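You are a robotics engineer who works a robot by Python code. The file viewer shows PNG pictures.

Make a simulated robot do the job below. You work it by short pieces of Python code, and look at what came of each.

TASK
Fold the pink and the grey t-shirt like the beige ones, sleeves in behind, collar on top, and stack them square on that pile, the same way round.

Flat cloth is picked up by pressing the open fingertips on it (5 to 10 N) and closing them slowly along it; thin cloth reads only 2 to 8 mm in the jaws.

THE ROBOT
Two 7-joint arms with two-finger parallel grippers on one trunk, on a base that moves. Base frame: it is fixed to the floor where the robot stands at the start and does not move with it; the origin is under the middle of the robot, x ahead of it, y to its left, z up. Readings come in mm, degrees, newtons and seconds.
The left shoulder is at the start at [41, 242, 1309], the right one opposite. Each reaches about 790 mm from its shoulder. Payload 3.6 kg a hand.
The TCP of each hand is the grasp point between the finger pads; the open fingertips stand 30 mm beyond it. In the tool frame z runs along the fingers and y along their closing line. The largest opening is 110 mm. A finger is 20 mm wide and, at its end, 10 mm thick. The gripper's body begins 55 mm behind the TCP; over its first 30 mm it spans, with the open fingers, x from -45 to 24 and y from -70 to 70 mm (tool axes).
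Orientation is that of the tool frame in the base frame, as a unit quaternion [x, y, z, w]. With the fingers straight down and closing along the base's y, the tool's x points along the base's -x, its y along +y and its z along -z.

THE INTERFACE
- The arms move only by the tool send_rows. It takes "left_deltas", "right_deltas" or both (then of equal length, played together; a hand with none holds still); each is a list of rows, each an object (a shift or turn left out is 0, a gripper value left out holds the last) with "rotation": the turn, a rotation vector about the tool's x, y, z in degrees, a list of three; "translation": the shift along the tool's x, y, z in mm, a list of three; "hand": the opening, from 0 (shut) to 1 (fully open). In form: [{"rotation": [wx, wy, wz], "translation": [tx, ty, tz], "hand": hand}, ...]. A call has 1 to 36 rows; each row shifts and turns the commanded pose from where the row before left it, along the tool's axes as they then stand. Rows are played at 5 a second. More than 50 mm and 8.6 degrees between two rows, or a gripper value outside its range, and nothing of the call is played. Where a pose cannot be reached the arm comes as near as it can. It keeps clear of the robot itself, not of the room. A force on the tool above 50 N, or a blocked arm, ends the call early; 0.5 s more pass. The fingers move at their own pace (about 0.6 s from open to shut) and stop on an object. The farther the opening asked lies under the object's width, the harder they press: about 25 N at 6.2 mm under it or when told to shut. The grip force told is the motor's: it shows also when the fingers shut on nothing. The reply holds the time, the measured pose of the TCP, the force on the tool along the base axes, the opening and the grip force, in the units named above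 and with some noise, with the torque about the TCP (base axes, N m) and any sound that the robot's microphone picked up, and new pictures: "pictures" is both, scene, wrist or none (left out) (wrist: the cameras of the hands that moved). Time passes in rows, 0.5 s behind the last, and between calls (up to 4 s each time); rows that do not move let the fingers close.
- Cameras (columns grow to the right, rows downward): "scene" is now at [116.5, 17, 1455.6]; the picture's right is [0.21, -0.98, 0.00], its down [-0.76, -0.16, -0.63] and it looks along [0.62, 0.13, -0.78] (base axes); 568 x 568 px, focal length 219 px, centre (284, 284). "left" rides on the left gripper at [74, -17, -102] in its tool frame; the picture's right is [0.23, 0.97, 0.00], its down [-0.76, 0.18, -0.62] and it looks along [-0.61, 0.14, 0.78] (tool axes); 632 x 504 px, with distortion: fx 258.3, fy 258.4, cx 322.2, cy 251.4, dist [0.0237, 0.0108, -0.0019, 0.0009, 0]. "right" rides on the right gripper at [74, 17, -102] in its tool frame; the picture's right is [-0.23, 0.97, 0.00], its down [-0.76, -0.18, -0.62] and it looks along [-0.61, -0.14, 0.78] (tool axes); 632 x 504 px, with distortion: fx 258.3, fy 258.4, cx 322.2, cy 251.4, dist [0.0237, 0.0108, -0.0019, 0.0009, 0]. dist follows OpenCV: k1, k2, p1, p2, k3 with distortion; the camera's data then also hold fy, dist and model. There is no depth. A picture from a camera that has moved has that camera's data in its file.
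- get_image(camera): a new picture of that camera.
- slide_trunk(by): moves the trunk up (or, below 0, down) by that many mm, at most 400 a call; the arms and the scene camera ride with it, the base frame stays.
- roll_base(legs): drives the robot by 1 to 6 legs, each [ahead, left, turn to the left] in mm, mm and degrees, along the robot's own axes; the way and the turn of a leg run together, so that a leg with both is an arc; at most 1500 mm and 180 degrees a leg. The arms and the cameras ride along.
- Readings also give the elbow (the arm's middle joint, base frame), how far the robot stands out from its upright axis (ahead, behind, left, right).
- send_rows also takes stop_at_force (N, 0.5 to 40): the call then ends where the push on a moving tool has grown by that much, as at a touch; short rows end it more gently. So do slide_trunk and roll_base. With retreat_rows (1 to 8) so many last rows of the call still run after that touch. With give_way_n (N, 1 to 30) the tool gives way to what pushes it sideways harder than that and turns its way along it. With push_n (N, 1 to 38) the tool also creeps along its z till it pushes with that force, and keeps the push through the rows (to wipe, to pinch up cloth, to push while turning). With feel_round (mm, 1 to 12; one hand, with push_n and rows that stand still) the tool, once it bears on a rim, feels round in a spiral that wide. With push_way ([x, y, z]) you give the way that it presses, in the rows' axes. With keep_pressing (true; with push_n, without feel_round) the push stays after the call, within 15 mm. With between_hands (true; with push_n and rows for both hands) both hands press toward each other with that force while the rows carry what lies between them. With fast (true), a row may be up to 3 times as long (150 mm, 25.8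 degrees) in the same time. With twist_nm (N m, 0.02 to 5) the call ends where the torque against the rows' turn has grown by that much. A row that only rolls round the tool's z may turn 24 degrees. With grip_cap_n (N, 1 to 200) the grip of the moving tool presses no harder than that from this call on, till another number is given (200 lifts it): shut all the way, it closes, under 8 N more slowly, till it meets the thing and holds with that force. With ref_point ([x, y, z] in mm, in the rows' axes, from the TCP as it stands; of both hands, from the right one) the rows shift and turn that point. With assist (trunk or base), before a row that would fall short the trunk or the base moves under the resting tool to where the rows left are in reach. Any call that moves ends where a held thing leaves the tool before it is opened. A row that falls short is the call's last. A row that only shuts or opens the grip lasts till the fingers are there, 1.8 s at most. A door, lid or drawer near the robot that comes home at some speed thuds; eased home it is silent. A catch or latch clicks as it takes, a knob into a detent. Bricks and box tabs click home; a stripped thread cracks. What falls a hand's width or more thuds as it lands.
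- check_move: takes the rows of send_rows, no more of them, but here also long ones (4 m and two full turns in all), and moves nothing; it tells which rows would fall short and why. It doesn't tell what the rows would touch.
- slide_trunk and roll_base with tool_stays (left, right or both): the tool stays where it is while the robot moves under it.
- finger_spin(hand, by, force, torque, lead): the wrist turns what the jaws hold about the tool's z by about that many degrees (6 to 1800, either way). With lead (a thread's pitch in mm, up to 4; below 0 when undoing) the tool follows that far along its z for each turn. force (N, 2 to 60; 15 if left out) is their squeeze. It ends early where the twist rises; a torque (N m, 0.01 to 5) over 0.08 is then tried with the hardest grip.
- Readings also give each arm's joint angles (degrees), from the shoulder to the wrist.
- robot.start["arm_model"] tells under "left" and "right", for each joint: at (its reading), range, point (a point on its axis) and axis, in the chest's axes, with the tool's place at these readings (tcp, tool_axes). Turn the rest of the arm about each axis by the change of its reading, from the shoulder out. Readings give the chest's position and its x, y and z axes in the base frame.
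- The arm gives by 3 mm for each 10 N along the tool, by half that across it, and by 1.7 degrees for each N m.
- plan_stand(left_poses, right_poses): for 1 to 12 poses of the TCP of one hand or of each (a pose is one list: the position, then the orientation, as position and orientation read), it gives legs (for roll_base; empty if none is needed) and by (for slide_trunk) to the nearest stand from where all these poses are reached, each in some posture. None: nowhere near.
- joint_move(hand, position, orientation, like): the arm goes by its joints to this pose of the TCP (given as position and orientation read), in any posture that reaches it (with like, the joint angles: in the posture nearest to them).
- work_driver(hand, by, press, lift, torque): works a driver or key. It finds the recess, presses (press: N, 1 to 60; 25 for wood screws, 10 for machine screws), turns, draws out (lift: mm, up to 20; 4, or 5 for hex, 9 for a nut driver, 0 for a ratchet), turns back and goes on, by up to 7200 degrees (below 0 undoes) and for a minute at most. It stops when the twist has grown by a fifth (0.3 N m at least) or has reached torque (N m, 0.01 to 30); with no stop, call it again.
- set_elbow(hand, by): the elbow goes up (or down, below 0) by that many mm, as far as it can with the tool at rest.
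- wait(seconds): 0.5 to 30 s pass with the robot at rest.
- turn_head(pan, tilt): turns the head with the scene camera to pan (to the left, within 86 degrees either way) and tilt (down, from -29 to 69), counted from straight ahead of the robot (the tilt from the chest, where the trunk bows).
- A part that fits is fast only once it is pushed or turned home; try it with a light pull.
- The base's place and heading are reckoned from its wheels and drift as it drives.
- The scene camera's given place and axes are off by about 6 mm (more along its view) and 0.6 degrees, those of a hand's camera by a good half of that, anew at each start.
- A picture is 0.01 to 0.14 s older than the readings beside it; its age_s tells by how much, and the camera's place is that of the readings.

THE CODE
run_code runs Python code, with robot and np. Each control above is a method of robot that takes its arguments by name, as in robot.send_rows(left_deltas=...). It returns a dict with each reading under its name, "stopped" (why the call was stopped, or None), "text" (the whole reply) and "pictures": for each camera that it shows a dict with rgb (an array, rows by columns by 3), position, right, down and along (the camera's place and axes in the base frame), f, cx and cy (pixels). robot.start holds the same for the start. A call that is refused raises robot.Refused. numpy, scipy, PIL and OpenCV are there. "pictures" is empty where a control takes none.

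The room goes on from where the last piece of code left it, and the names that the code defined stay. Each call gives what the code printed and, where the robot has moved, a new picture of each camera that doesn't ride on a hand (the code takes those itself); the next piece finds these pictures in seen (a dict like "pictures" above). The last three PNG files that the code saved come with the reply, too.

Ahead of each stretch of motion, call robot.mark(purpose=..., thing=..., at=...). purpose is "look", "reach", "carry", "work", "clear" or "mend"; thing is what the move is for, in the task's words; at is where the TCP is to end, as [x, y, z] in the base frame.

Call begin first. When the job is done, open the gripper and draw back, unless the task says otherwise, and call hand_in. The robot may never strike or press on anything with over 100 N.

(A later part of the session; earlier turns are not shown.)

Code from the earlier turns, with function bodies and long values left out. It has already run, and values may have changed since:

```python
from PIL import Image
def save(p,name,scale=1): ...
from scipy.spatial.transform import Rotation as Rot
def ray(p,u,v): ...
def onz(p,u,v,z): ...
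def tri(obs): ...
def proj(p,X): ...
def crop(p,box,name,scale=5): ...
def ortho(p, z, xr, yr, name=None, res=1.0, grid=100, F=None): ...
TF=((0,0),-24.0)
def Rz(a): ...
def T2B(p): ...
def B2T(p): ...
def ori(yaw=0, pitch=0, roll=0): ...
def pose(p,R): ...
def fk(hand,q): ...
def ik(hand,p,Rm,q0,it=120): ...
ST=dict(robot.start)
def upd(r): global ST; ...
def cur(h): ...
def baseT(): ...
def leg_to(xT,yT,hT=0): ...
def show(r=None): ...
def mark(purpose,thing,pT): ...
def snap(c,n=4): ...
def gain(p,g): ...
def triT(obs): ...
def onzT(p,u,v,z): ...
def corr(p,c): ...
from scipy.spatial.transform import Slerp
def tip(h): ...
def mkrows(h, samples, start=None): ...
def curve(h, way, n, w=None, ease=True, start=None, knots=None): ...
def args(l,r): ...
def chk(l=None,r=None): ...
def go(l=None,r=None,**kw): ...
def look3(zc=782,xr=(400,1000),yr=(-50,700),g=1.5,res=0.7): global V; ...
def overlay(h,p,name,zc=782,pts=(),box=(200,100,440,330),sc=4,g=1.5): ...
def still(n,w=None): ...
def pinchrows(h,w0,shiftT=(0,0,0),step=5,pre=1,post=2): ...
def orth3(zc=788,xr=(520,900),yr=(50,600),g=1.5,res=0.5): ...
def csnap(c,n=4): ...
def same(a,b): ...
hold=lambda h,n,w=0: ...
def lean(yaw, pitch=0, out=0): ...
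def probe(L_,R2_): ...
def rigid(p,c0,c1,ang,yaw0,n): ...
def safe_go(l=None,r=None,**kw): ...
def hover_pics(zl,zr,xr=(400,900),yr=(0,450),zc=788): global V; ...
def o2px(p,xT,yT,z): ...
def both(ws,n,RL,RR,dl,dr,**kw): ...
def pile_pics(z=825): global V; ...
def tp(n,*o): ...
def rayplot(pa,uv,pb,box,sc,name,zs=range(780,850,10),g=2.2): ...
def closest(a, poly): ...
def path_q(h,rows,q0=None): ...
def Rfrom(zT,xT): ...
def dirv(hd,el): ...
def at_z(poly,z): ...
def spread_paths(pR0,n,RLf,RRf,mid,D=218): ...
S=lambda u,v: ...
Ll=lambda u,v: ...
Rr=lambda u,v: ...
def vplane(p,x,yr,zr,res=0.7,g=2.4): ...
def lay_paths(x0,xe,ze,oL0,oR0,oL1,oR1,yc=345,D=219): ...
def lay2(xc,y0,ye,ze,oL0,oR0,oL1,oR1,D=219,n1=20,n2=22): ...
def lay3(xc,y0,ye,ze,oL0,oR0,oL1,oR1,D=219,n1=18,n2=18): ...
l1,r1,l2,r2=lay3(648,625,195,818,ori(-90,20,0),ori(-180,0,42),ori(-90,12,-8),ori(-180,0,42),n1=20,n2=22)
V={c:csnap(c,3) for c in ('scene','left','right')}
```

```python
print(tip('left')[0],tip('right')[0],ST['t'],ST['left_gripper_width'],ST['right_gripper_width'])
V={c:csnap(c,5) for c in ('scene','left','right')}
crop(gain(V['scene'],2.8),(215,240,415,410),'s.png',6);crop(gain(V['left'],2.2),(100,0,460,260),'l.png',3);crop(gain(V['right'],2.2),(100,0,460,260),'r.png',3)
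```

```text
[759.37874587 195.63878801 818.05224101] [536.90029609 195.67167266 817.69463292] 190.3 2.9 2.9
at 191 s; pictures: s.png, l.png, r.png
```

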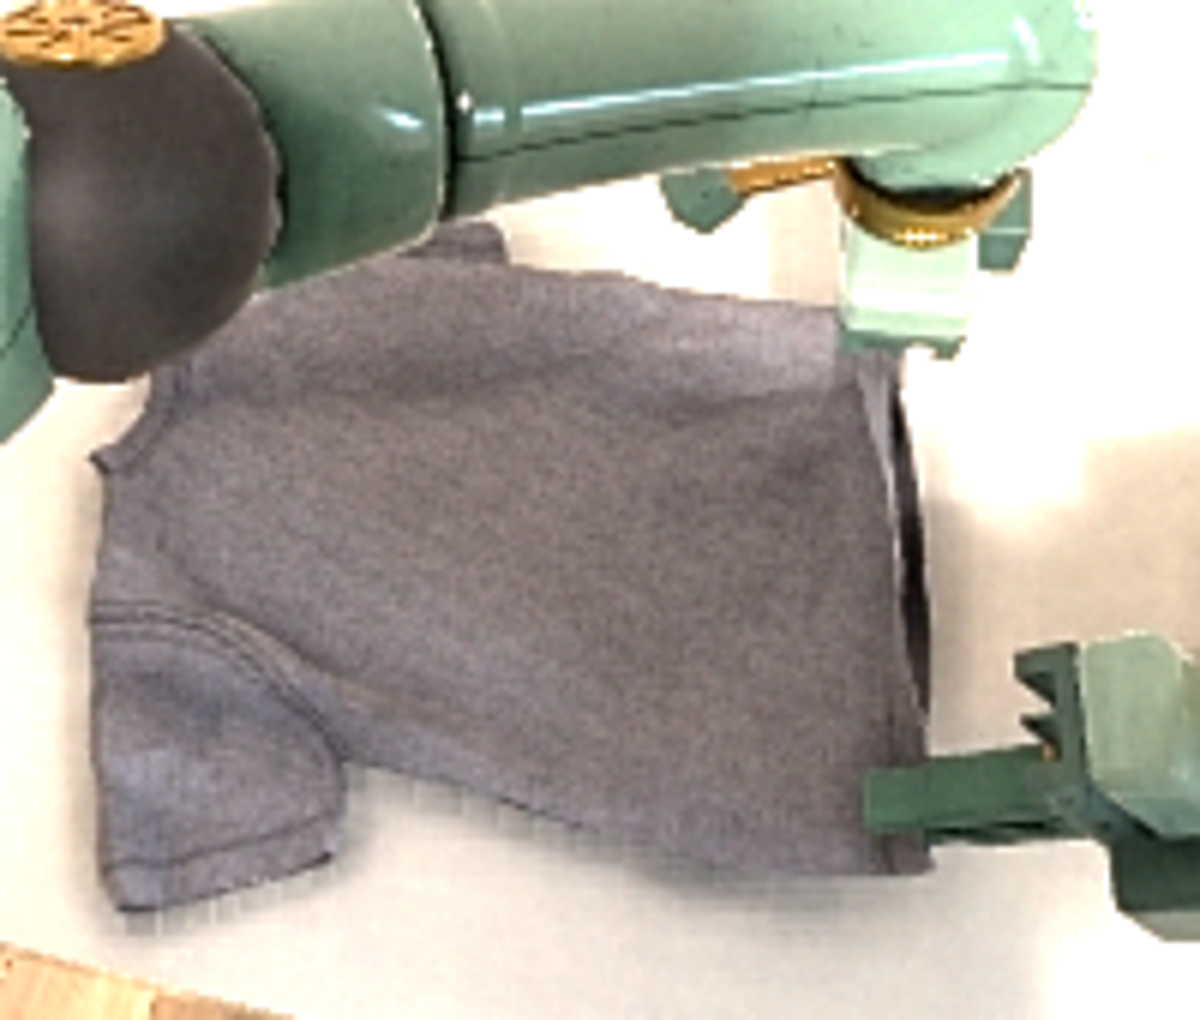

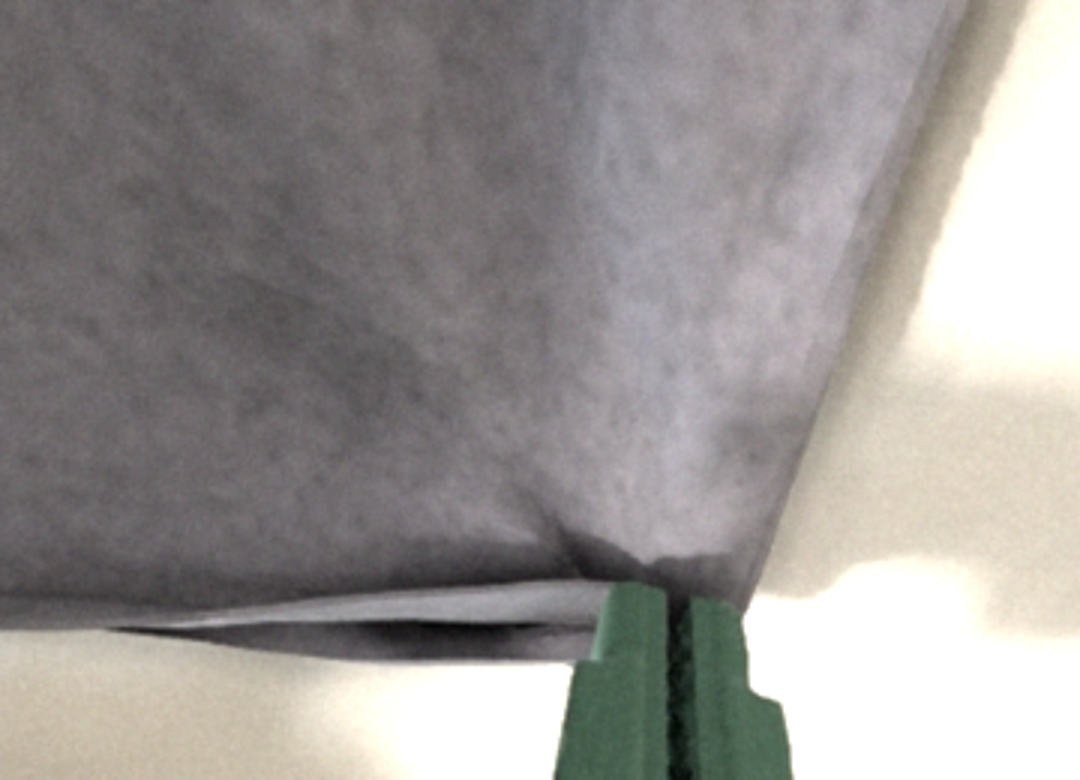

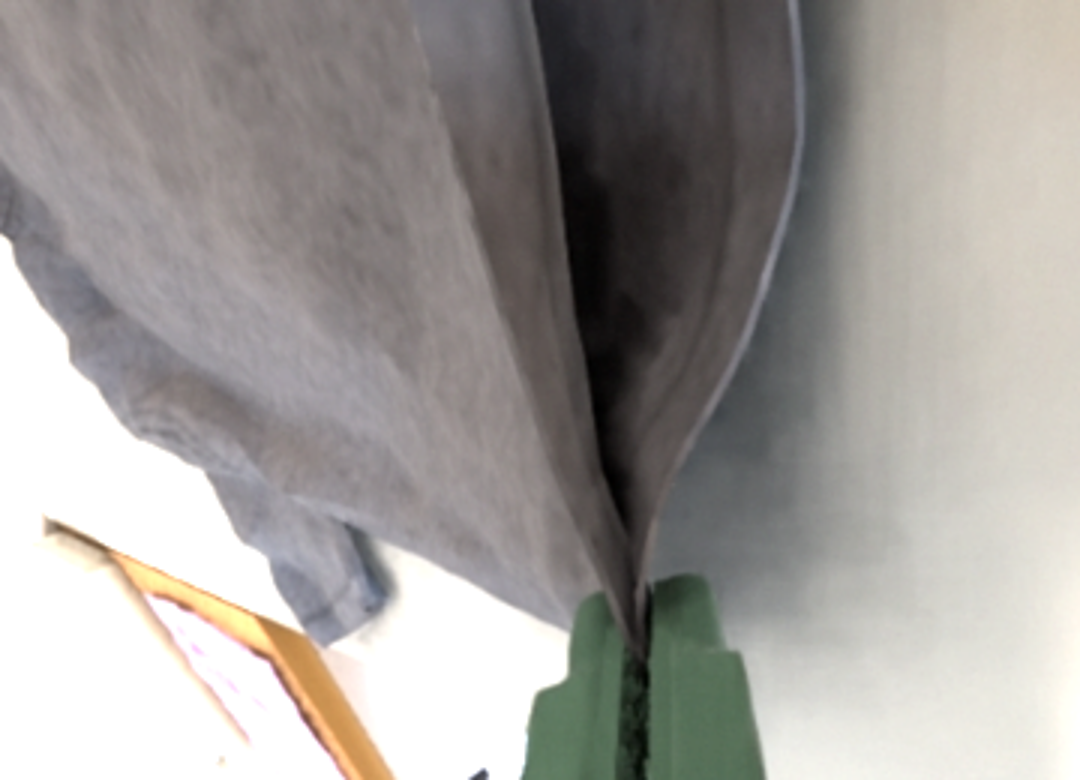

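```python
pl,Rl=tip('left');pr,Rr_=tip('right')
# set down, open, draw off
l=[(pl+[0,-2,-8],Rl,0),(pl+[0,-4,-15],Rl,0),(pl+[0,-5,-16],Rl,14),(pl+[0,-8,-16],Rl,26),(pl+[0,-18,-16],Rl,26),(pl+[0,-32,-13],Rl,26),(pl+[0,-44,-4],Rl,26)]
r=[(pr+[0,-2,-10],Rr_,0),(pr+[0,-4,-19],Rr_,0),(pr+[0,-5,-20],Rr_,14),(pr+[0,-8,-20],Rr_,14),(pr+[0,-18,-19],Rr_,14),(pr+[0,-32,-14],Rr_,14),(pr+[0,-42,-2],Rr_,14)]
HL=np.array([775,470,905.]);HR=np.array([730,175,905.])
l+=curve('left',[(pl+[0,-35,45],Rl),(np.array([765,300,905.]),ori(-90,10,-5)),(HL,ori(-90,8,0))],20,w=28,start=l[-1][:2])
r+=curve('right',[(pr+[10,-48,45],ori(-195,0,35)),(np.array([610,150,900.]),ori(-225,0,20)),(HR,ori(-270,0,5))],20,w=(14,28),start=r[-1][:2],knots=[0.2,0.55,1])
chk(l,r)
print(min(np.linalg.norm(a[0]-b[0]) for a,b in zip(l,r)))
mark('clear','grey t-shirt',HL)
res=safe_go(l,r)
if res:
    V={c:csnap(c,4) for c in ('scene','left','right')}
    ortho(gain(V['scene'],2.4),785,(400,950),(80,720),'o.png',0.6,F=TF,grid=50)
    save(gain(V['left'],1.8),'l.png',2);save(gain(V['right'],1.8),'r.png',2)
```

```text
left_deltas 27 max step 27.2 0.7
right_deltas 27 max step 15.6 6.6
left hand would fall short: row 7 (row 7: joint 2 at its end (1 is at the shoulder); short by 16.0 mm and 0.0 degrees; another posture of the arm reaches the last pose; with assist the robot looks for a place from which the rows are in reach)
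209.87868534194052
left hand would fall short: row 7 (row 7: joint 2 at its end (1 is at the shoulder); short by 16.0 mm and 0.0 degrees; another posture of the arm reaches the last pose; with assist the robot looks for a place from which the rows are in reach)
at 191 s; pictures: scene
```

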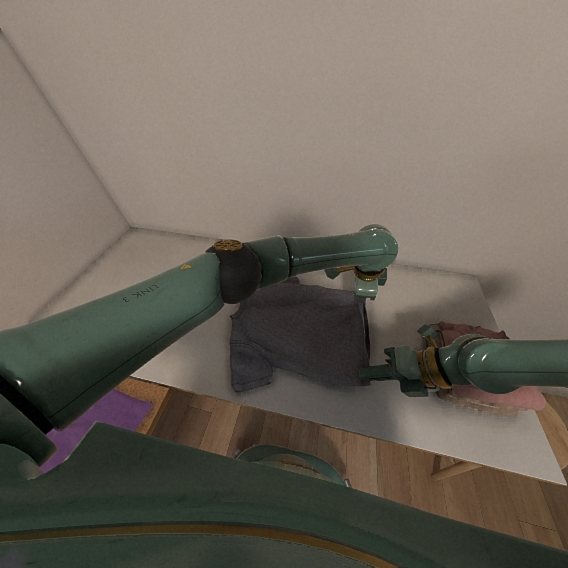

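```python
l=[(pl+[0,-2,-8],ori(-90,12,-8),0),(pl+[0,-4,-15],ori(-90,12,-9),0),(pl+[0,-5,-16],ori(-90,12,-10),14),(pl+[0,-8,-16],ori(-90,12,-11),26),(pl+[0,-18,-16],ori(-90,13,-14),26),(pl+[0,-32,-13],ori(-90,14,-17),26),(pl+[0,-44,-4],ori(-90,14,-20),26)]
l+=curve('left',[(pl+[0,-35,45],ori(-90,14,-20)),(np.array([765,300,905.]),ori(-90,10,-10)),(HL,ori(-90,8,0))],20,w=28,start=l[-1][:2])
mark('clear','grey t-shirt',HL)
res=safe_go(l,r)
if res:
    V={c:csnap(c,4) for c in ('scene','left','right')}
    ortho(gain(V['scene'],2.4),785,(400,950),(80,720),'o.png',0.6,F=TF,grid=50)
    save(gain(V['left'],1.8),'l.png',2);save(gain(V['right'],1.8),'r.png',2)
```

```text
stopped: None
left joints allow a turn about the tool's z of: [170.0, -180.0] | right joints allow a turn about the tool's z of: [200.0, -170.0]
left [771.  469.5 934.9] z [ 0.14 -0.   -0.99] y [ 0.99 -0.    0.14] F [ 0.   0.  -0.3] w 28.8 g 0.0 q [ 88  30 -87  83 106 -99  -5] el [ 551.  685. 1141.]
right [730.5 173.3 934.6] z [ 0.    0.09 -1.  ] y [-1.   -0.01 -0.  ] F [-0.3 -0.3  0. ] w 28.8 g 0.1 q [ 112   25 -124   87  128  -70  -19] el [ 553.  -40. 1245.]
t 196.8 base [196. 313.] -0.2 chest [ 248.  316. 1191.] bow 8.3 [-304.0, 459.0]
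at 197 s; pictures: scene, o.png, l.png, r.png
```

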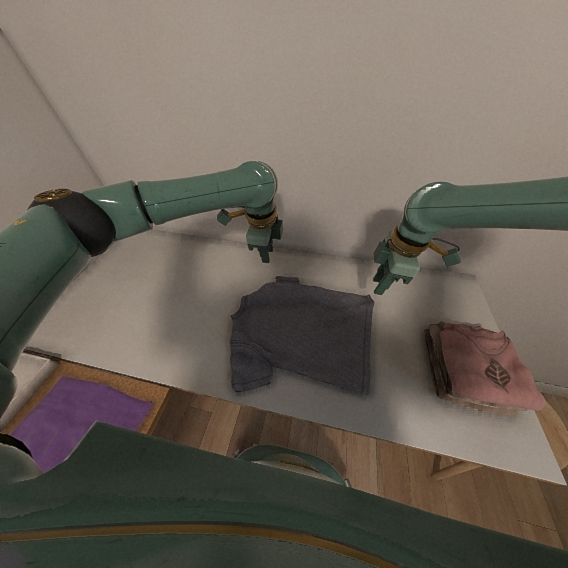

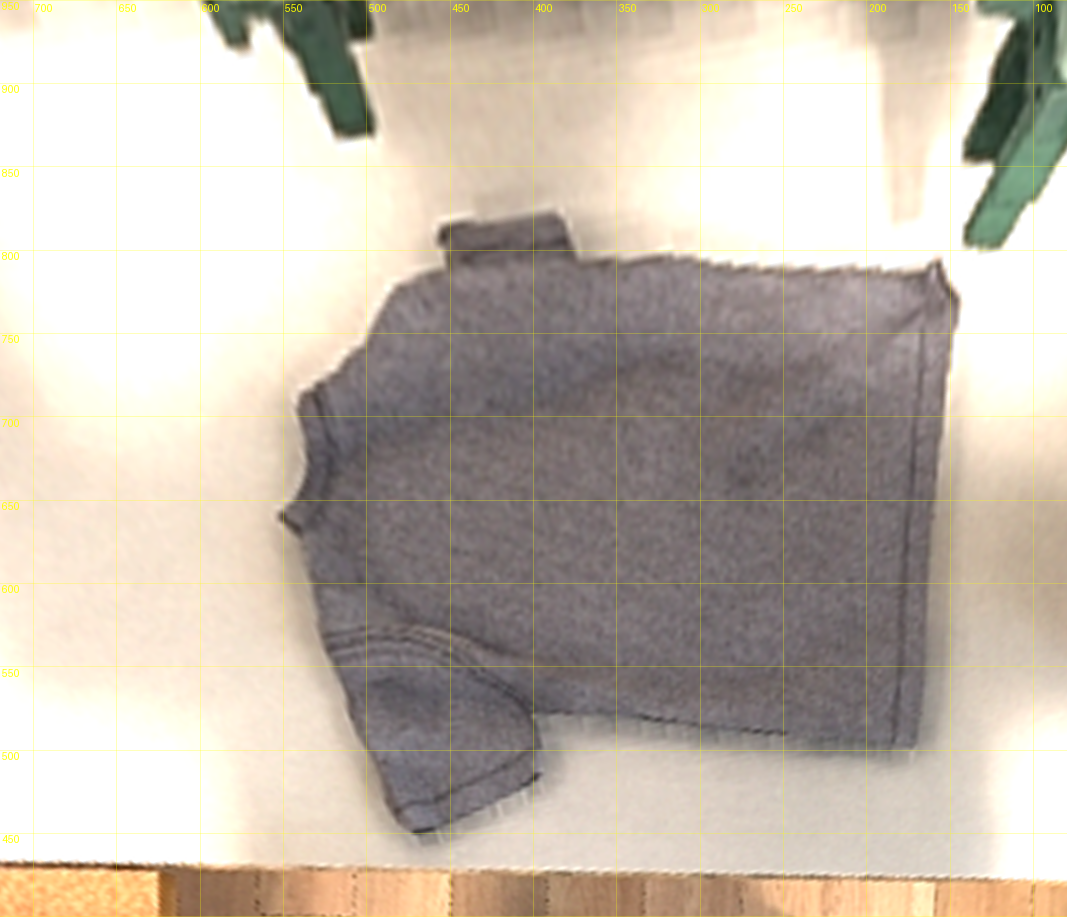

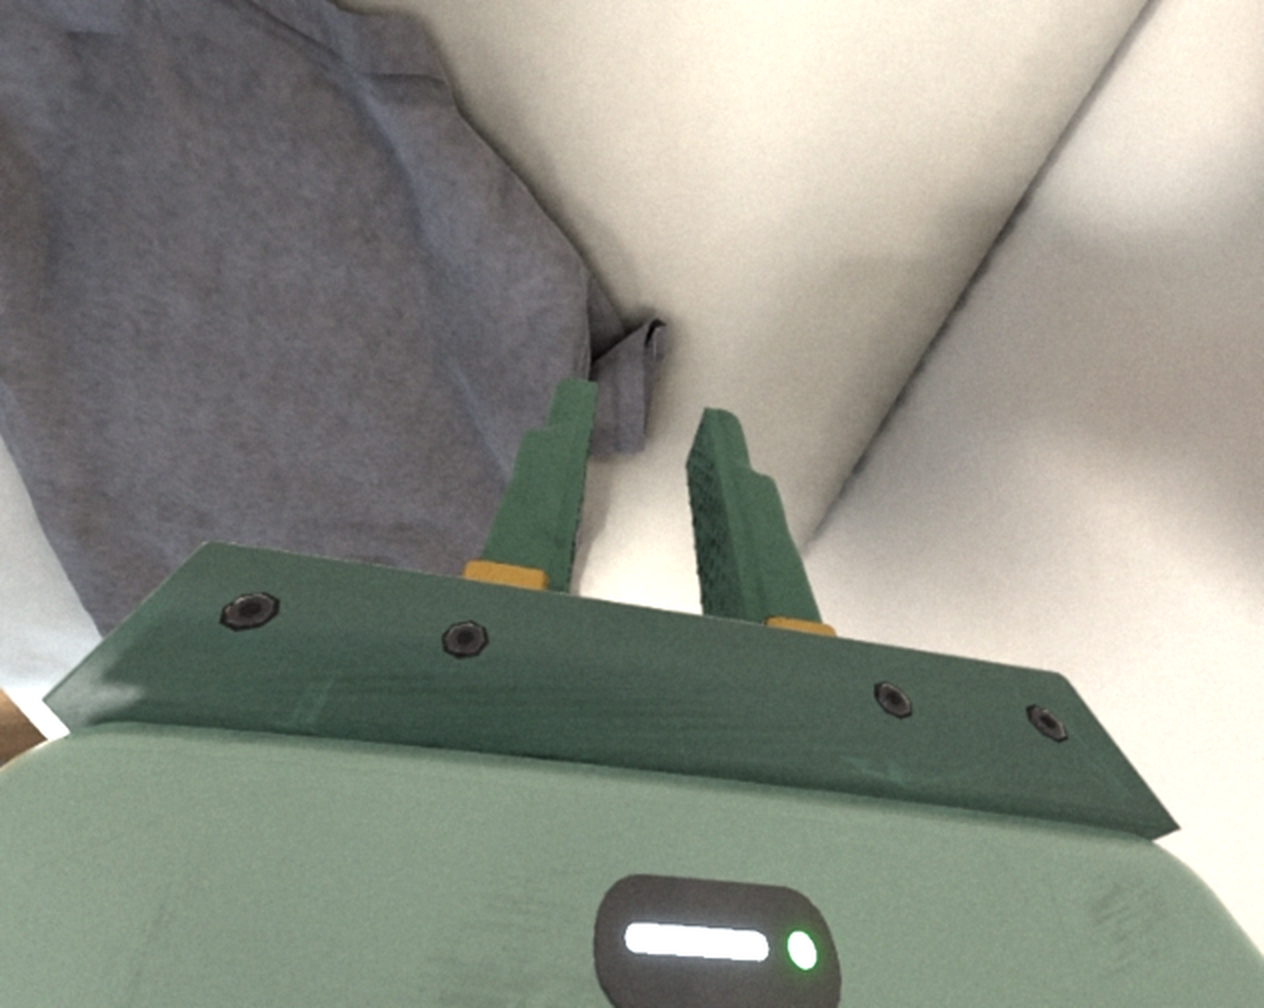

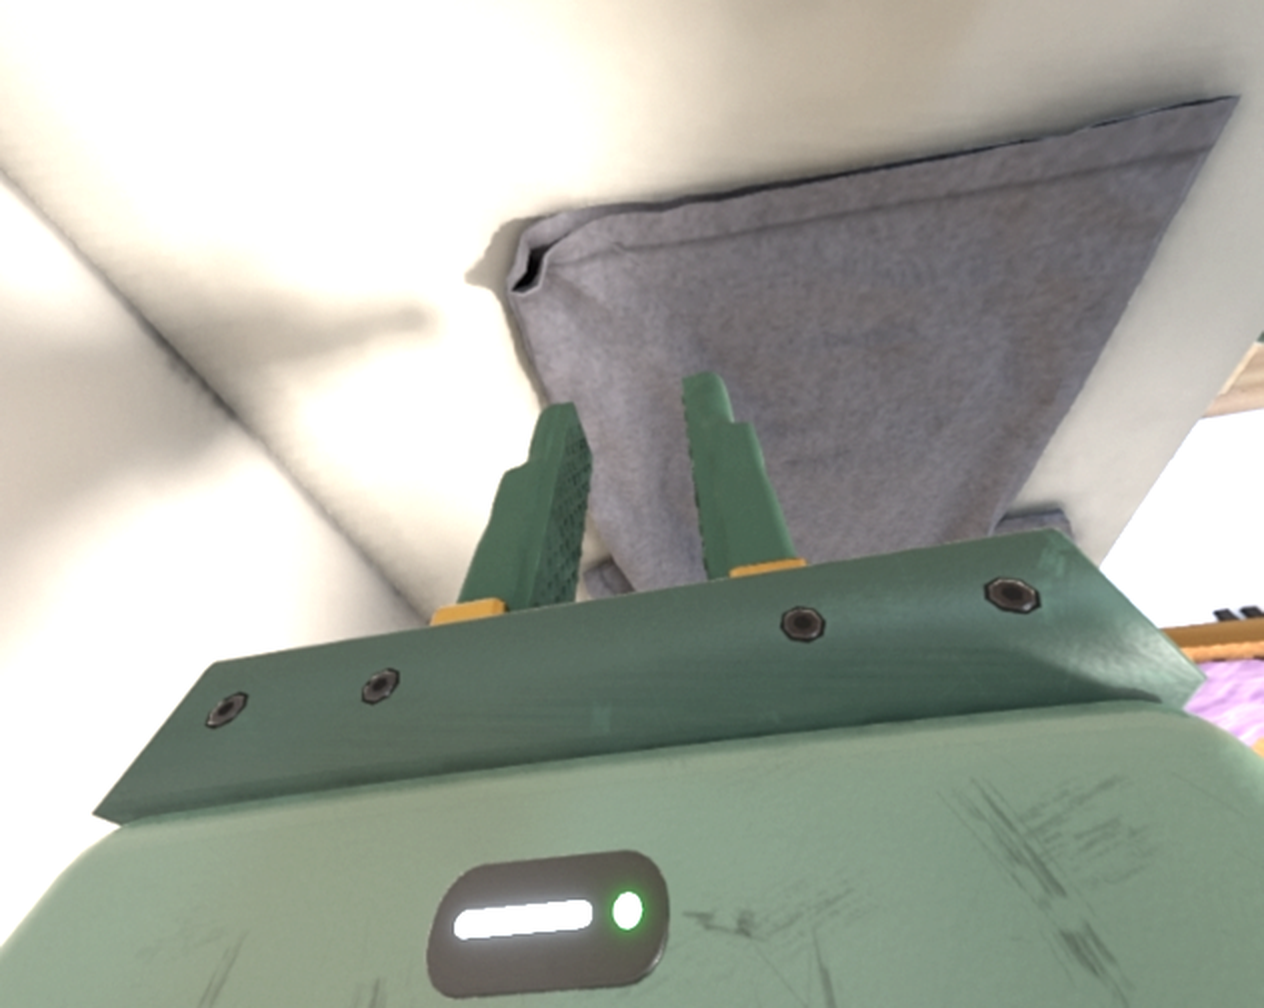

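```python
def multi(cams,z,xr,yr,res,name,grid=20,gs={'scene':2.8,'left':2.3,'right':2.2}):
    Im=[]
    for c in cams:
        ortho(gain(V[c],gs[c]),z,xr,yr,'tmp.png',res,F=TF,grid=grid);Im.append(np.array(Image.open('tmp.png').convert('RGB')))
    Image.fromarray(np.hstack(Im)).save(name)
multi(('scene','left'),785,(680,880),(340,560),0.3,'a.png')
multi(('scene','right'),785,(700,860),(120,280),0.22,'b.png')
crop(gain(V['right'],2.3),(220,80,340,200),'c.png',8)
print(triT([(V['right'],514/2,290/2),(V['scene'],*o2px(V['scene'],794,158,785))]))
```

```text
(array([778.7, 165.7, 806.3]), [1.9, 1.9])
at 197 s; pictures: tmp.png, b.png, c.png
```

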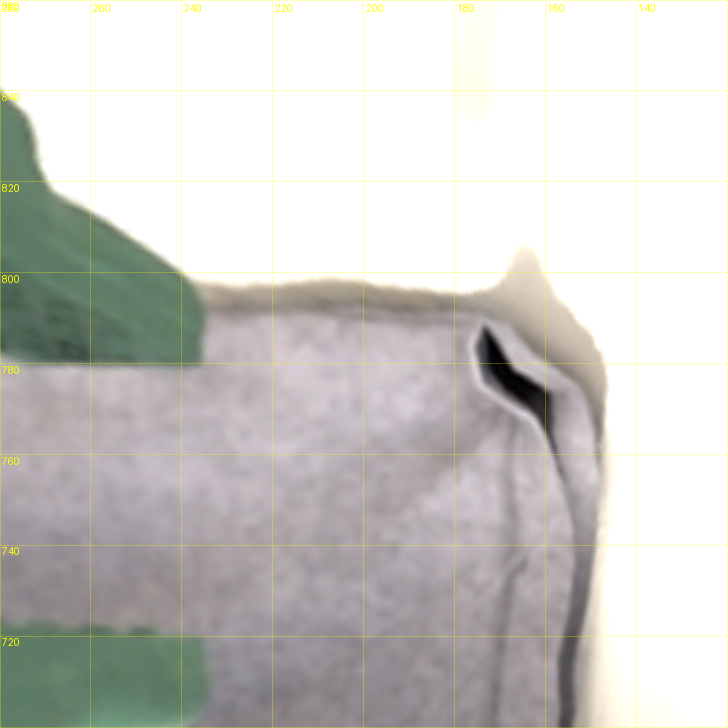

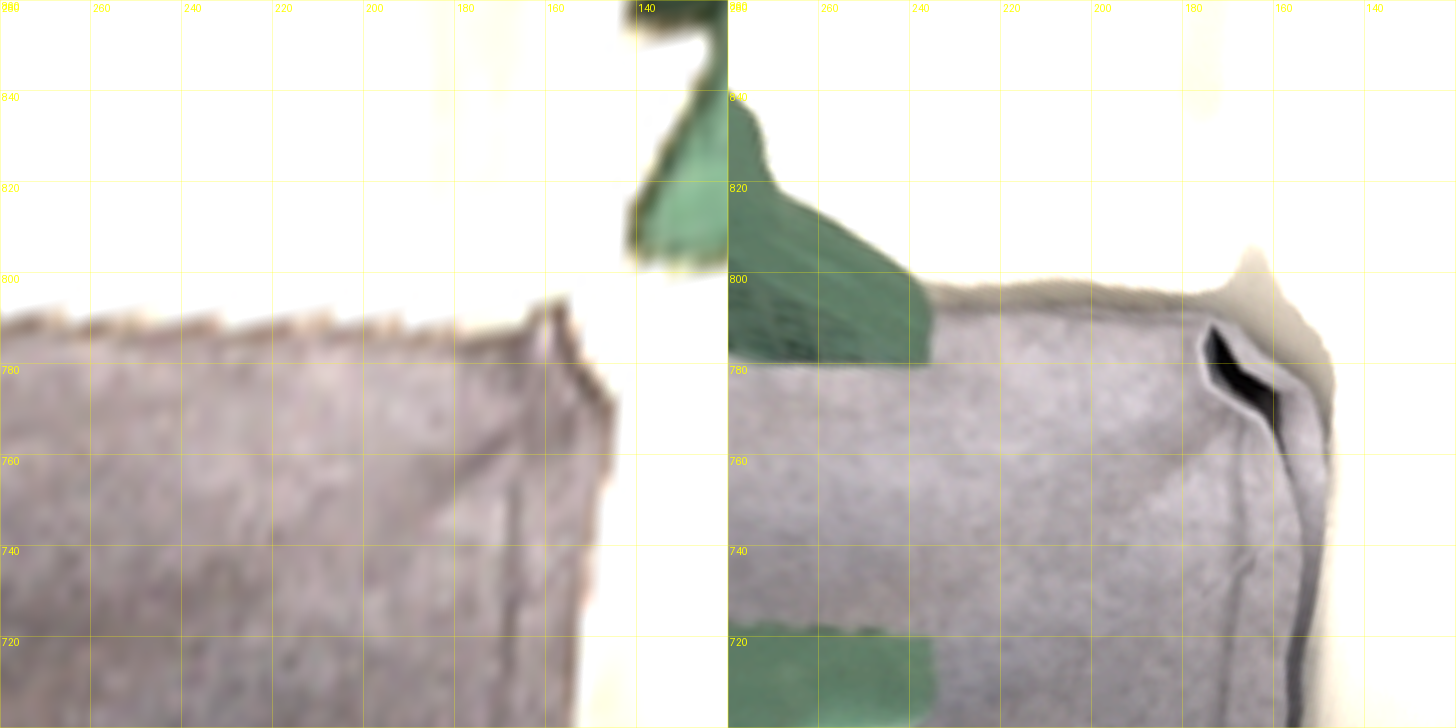

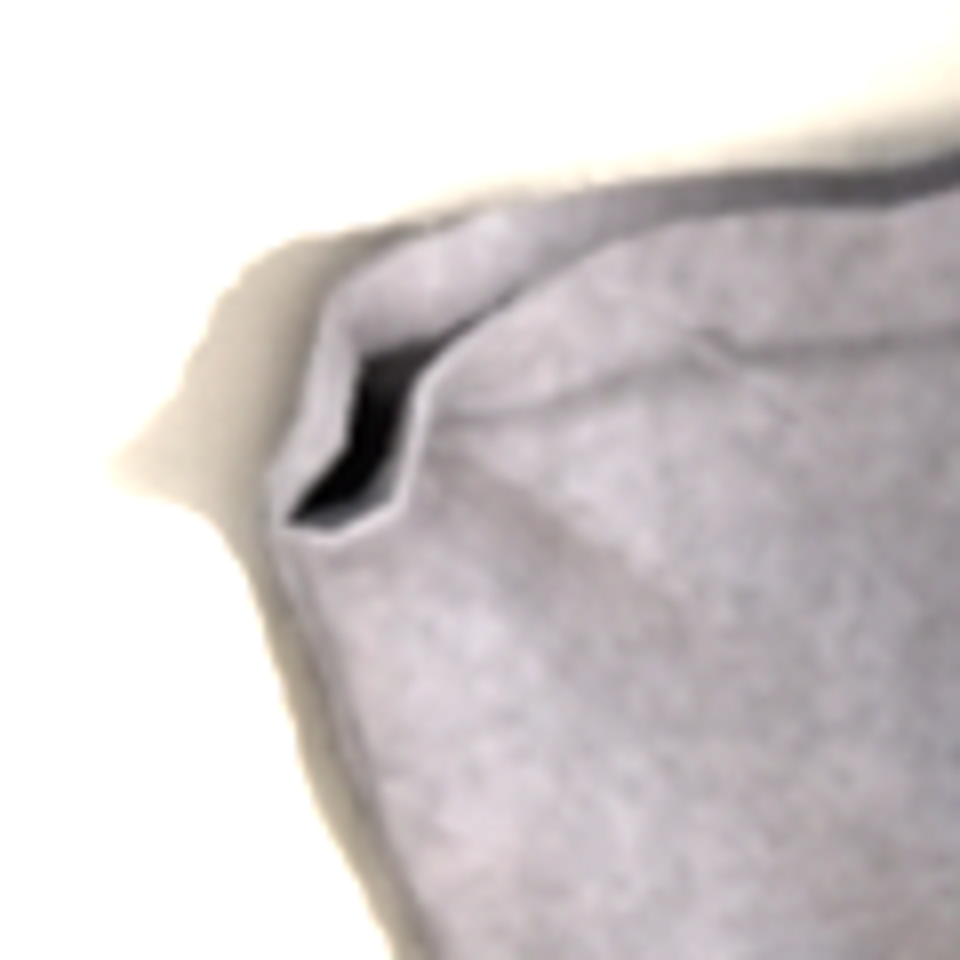

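View /tmp/a.png

```text
The path /tmp/a.png does not exist. Please provide a valid path.
```

```python
def multi(cams,z,xr,yr,res,name,grid=20,gs={'scene':2.8,'left':2.3,'right':2.2}):
    Im=[]
    for c in cams:
        ortho(gain(V[c],gs[c]),z,xr,yr,name,res,F=TF,grid=grid);Im.append(np.array(Image.open(name).convert('RGB')))
    Image.fromarray(np.hstack(Im)).save(name)
multi(('scene','left'),785,(680,880),(340,560),0.3,'a.png')
crop(gain(V['left'],2.3),(220,80,370,260),'c.png',6)
print(triT([(V['left'],660/2,322/2),(V['scene'],*o2px(V['scene'],812,457,785))]),triT([(V['left'],642/2,450/2),(V['scene'],*o2px(V['scene'],822,386,785))]))
```

```text
(array([804.2, 457.2, 791.1]), [2.7, 2.7]) (array([811.6, 386.5, 793.2]), [2.8, 2.8])
at 197 s; pictures: a.png, c.png
```

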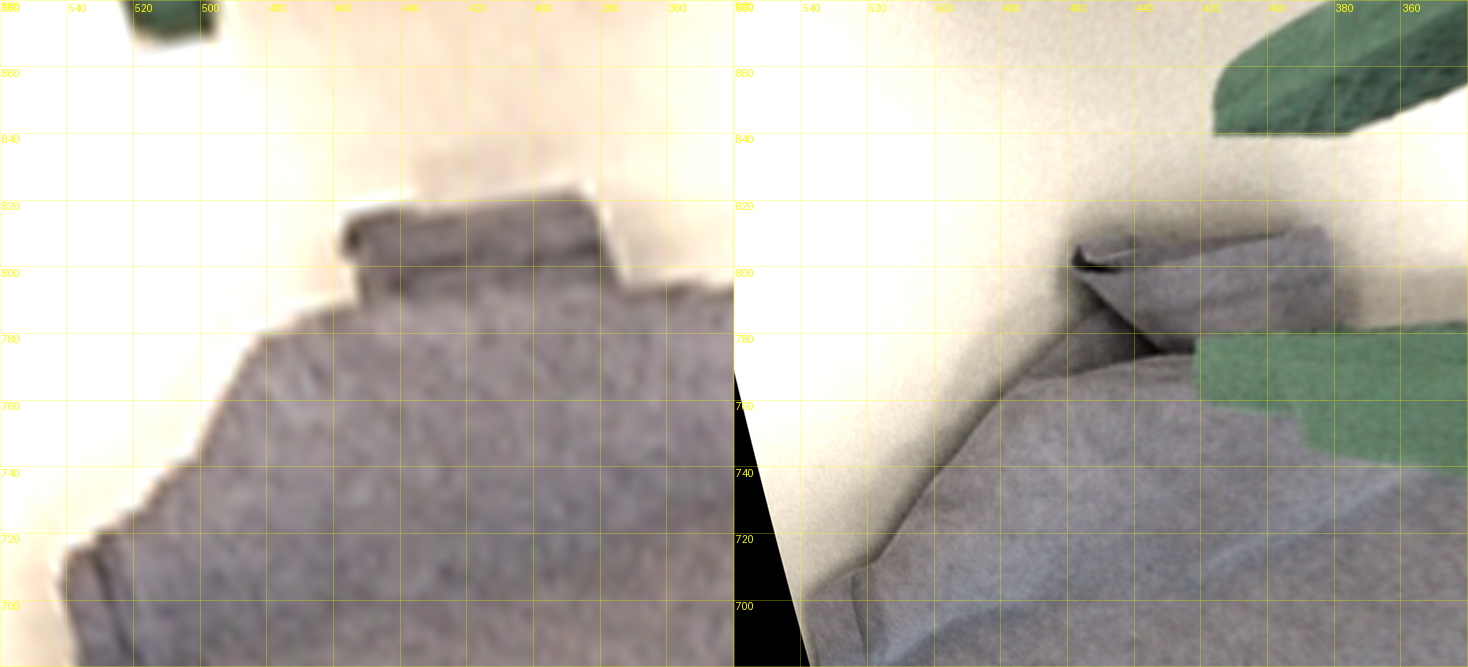

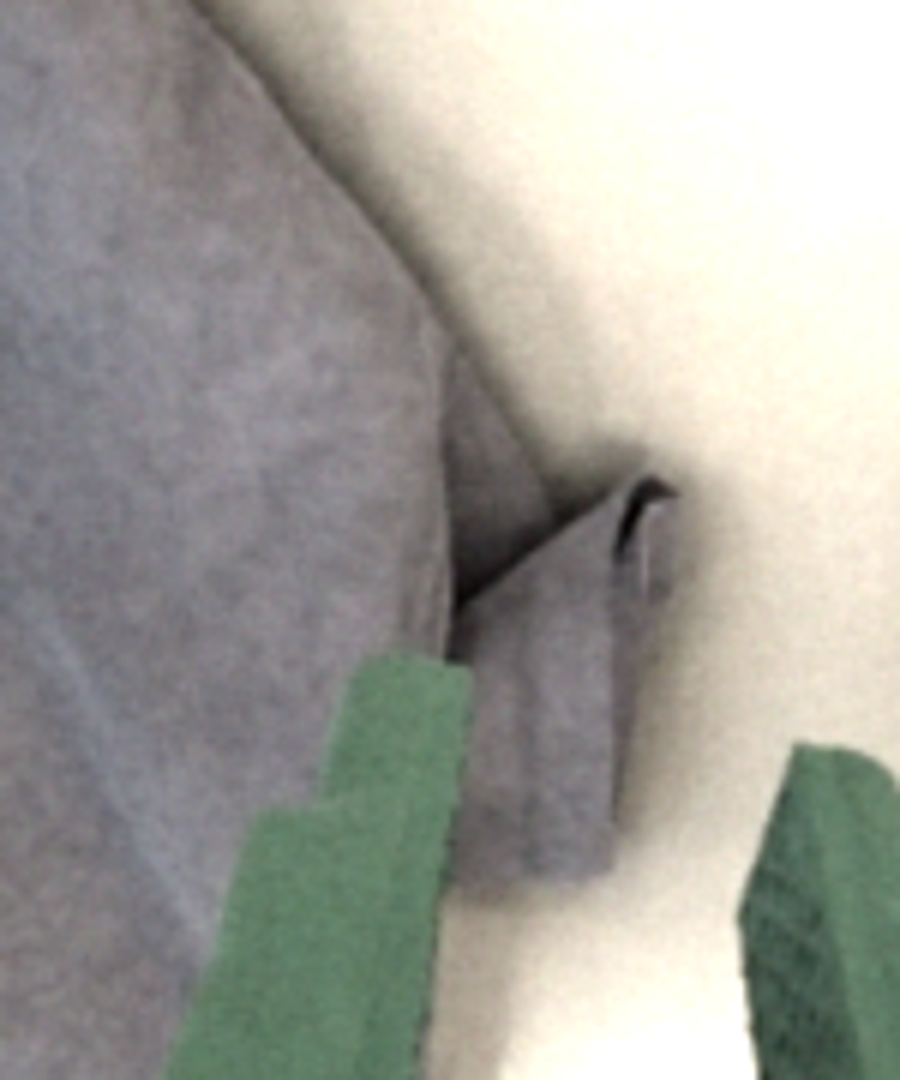

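```python
GL=np.array([799,423,799.]);GR=np.array([771,192,797.])
l=curve('left',[(GL+[-2,8,45],ori(-85,3,0)),(GL,ori(-84,0,0))],9,w=26)
r=curve('right',[(GR+[-6,0,45],ori(-273,0,1)),(GR,ori(-274,0,0))],9,w=25)
mark('reach','grey t-shirt',GL)
res=safe_go(l,r)
V={c:csnap(c,4) for c in ('scene','left','right')}
overlay('left',V['left'],'left.png',783,box=(200,110,440,330),sc=4,g=2.4);overlay('right',V['right'],'right.png',784,box=(200,110,440,330),sc=4,g=2.4)
```

```text
stopped: None
left joints allow a turn about the tool's z of: [150.0, -190.0] | right joints allow a turn about the tool's z of: [200.0, -160.0]
left [799.3 423.9 829.2] z [-0.  0. -1.] y [ 0.99  0.1  -0.  ] F [-0.2  0.  -0.1] w 25.6 g 0.1 q [ 79  10 -86  48 103 -93 -17] el [ 564.  579. 1088.]
right [771.  192.1 827.3] z [-0.  0. -1.] y [-1.    0.07  0.01] F [-0.3 -0.3 -0.1] w 24.8 g 0.0 q [  95   12 -121   61  123  -71  -21] el [ 574.   29. 1154.]
t 199.1 base [196. 313.] -0.2 chest [ 248.  316. 1191.] bow 8.3 [-304.0, 459.0]
at 199 s; pictures: scene, left.png, right.png
```

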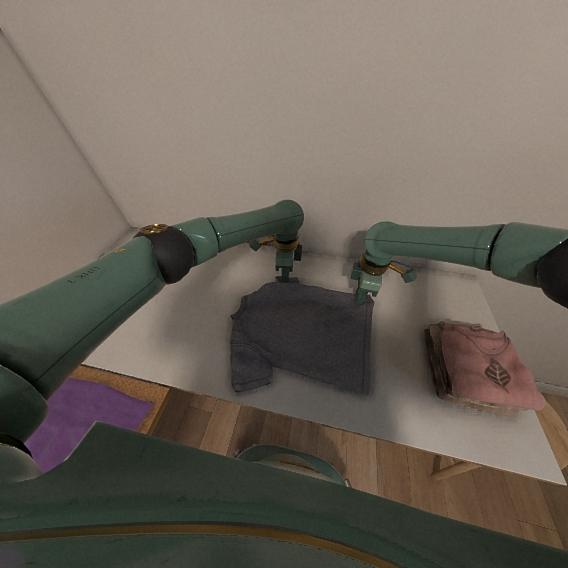

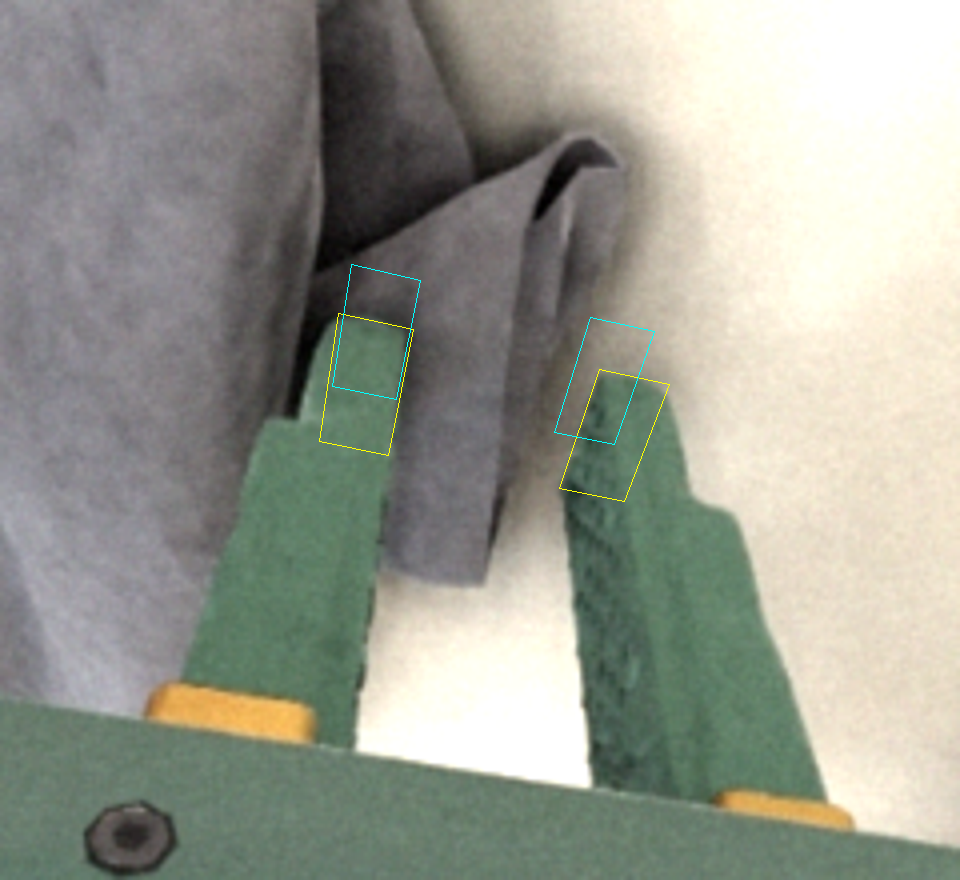

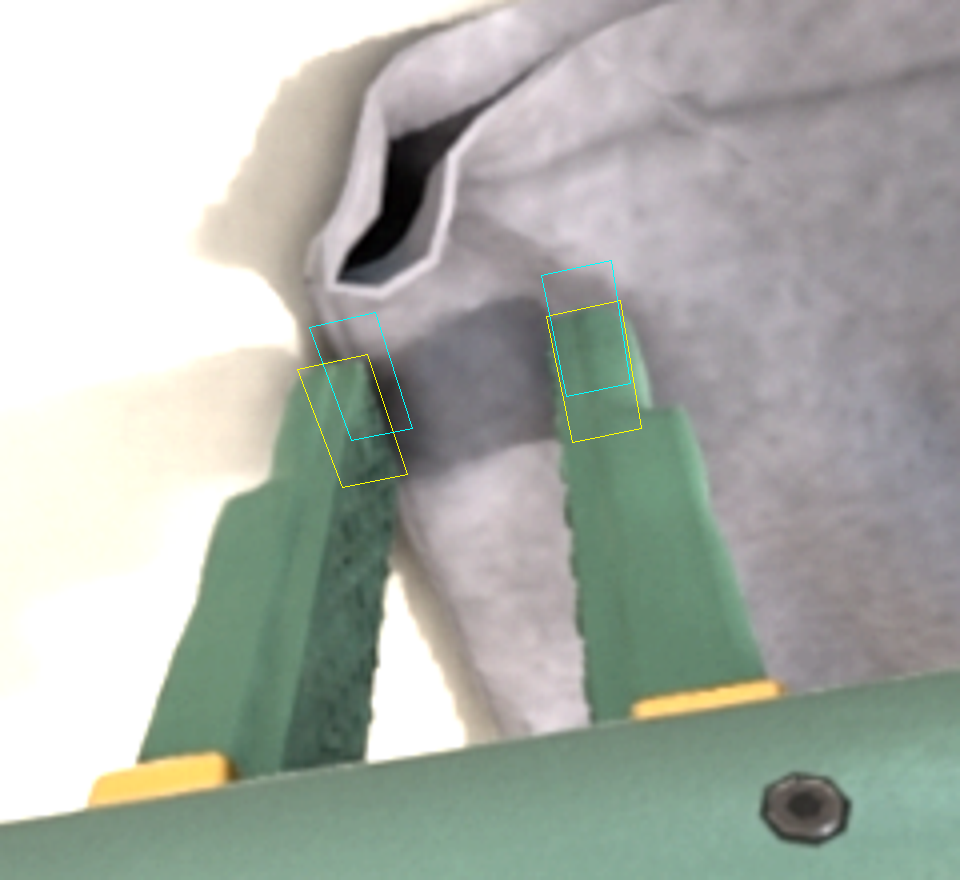

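```python
pl,Rl=tip('left');pr,Rr_=tip('right')
l=[(pl+[-1,-2,-7],Rl,None),(pl+[-2,-3,-13],Rl,None)];r=[(pr+[1,0,-5],Rr_,None),(pr+[1,0,-10],Rr_,None)]
mark('reach','grey t-shirt',l[-1][0])
go(l,r)
a,b=same(pinchrows('left',26,(-11,-1,0),pre=5,post=4),pinchrows('right',25,(-11,1,0),pre=5,post=4))
res=upd(robot.send_rows(left_deltas=a,right_deltas=b,push_n=7,grip_cap_n=200));show(res)
print(tip('left')[0],tip('right')[0])
V={c:csnap(c,3) for c in ('scene','left','right')}
crop(gain(V['left'],2.4),(200,90,440,310),'left.png',4);crop(gain(V['right'],2.4),(200,90,440,310),'right.png',4)
```

```text
stopped: None
left joints allow a turn about the tool's z of: [150.0, -190.0] | right joints allow a turn about the tool's z of: [200.0, -150.0]
left [796.9 420.4 816.4] z [-0.  0. -1.] y [ 0.99  0.1  -0.  ] F [-0.1 -0.1  0.5] w 25.6 g 0.0 q [ 78   9 -86  46 102 -92 -18] el [ 563.  574. 1081.]
right [771.7 191.9 816.5] z [-0.  0. -1.] y [-1.    0.07  0.  ] F [ 0.1 -0.3 -0.2] w 24.8 g 0.1 q [  93   12 -121   59  123  -70  -22] el [ 573.   32. 1146.]
t 200.0 base [196. 313.] -0.2 chest [ 248.  316. 1191.] bow 8.3 [-304.0, 459.0]
stopped: None
left joints allow a turn about the tool's z of: [150.0, -190.0] | right joints allow a turn about the tool's z of: [200.0, -160.0]
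left [786.9 418.7 810.2] z [-0. -0. -1.] y [ 0.99  0.1  -0.  ] F [ 1.9 -0.1  7.2] w 3.6 g 25.1 q [ 77  10 -86  50 101 -91 -16] el [ 561.  582. 1076.]
right [761.7 192.  813.9] z [ 0. -0. -1.] y [-1.    0.07 -0.  ] F [1.3 0.6 7.1] w 2.5 g 3.7 q [  94   13 -122   63  121  -69  -19] el [ 573.   26. 1148.]
t 203.0 base [196. 313.] -0.2 chest [ 247.  316. 1191.] bow 8.2 [-304.0, 459.0]
[786.91426736 418.62349844 780.20005999] [761.70732932 191.95850545 783.90005998]
at 203 s; pictures: scene, left.png, right.png
```

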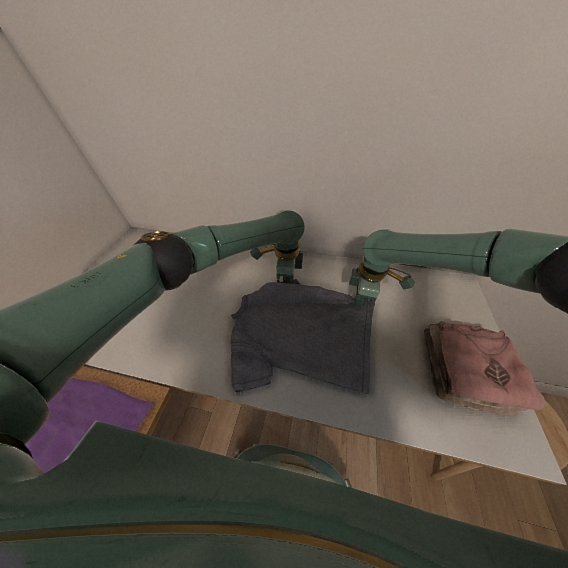

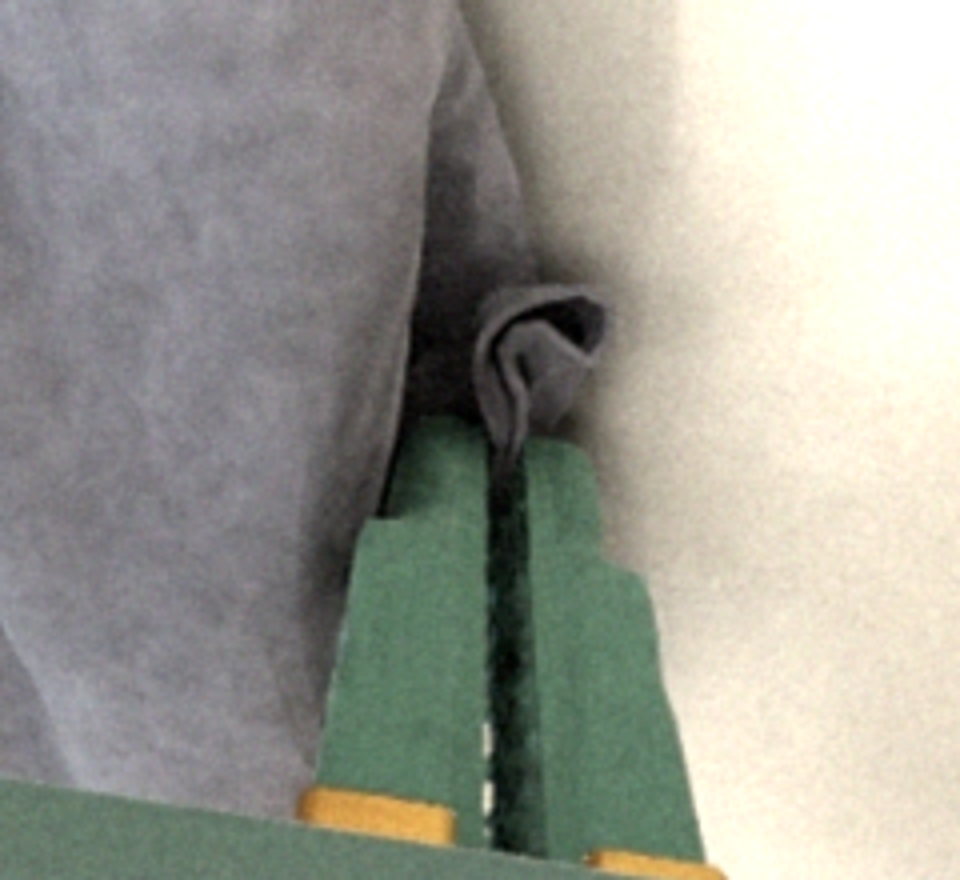

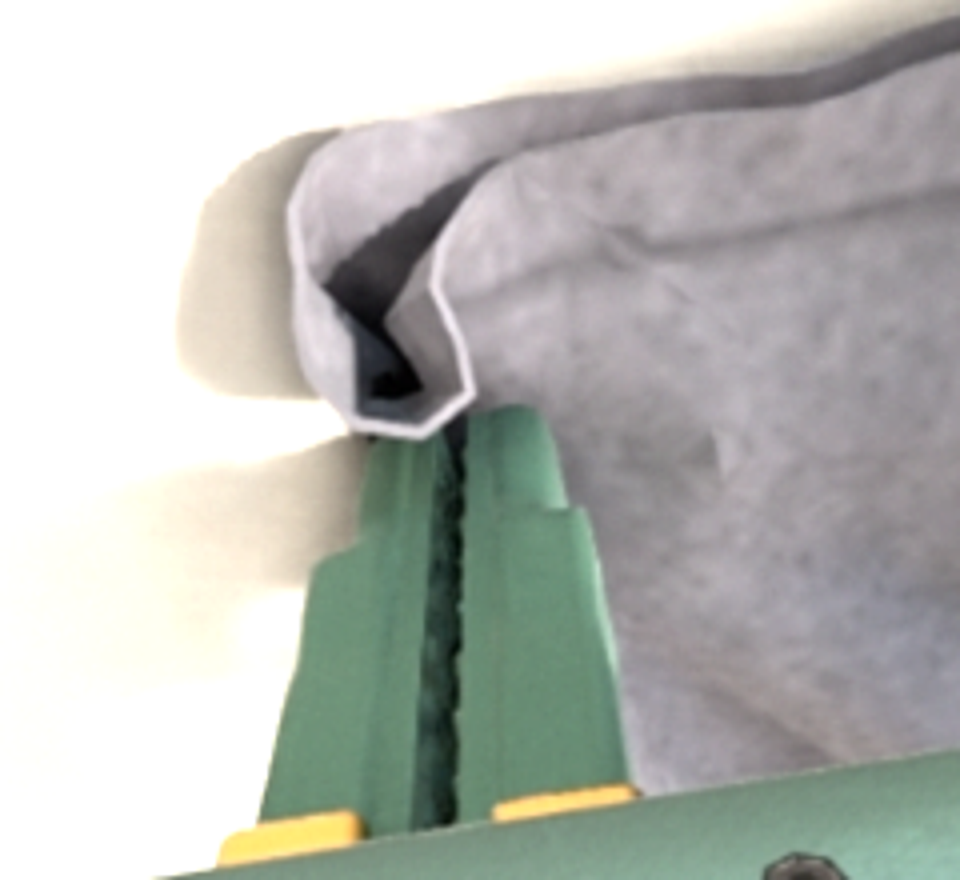

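```python
pl,Rl=tip('left');pr,Rr_=tip('right')
l=curve('left',[(np.array([800,417,803.]),ori(-86,3,0)),(np.array([826,410,824.]),ori(-91,7,0)),(np.array([846,404,830.]),ori(-97,10,0))],10,w=0)
mark('work','grey t-shirt',l[-1][0])
res=safe_go(l,hold('right',10,0))
V={c:csnap(c,4) for c in ('scene','left','right')}
ortho(gain(V['scene'],2.6),785,(420,930),(100,600),'o.png',0.5,F=TF,grid=50)
save(gain(V['left'],2.0),'l.png',2);crop(gain(V['right'],2.4),(200,90,440,310),'right.png',4)
```

```text
stopped: None
left joints allow a turn about the tool's z of: [140.0, -200.0] | right joints allow a turn about the tool's z of: [200.0, -160.0]
left [839.6 403.9 856.8] z [ 0.18  0.   -0.98] y [ 0.98 -0.12  0.17] F [-0.3 -0.  -0.7] w 3.6 g 24.8 q [ 81   6 -84  45  94 -87 -31] el [ 570.  560. 1099.]
right [761.7 192.  813.9] z [ 0.  0. -1.] y [-1.    0.07  0.  ] F [0.5 0.7 7.1] w 2.5 g 3.5 q [  94   13 -122   63  121  -69  -19] el [ 573.   26. 1148.]
t 205.3 base [196. 313.] -0.2 chest [ 248.  316. 1191.] bow 8.3 [-304.0, 459.0]
at 205 s; pictures: scene, o.png, l.png, right.png
```

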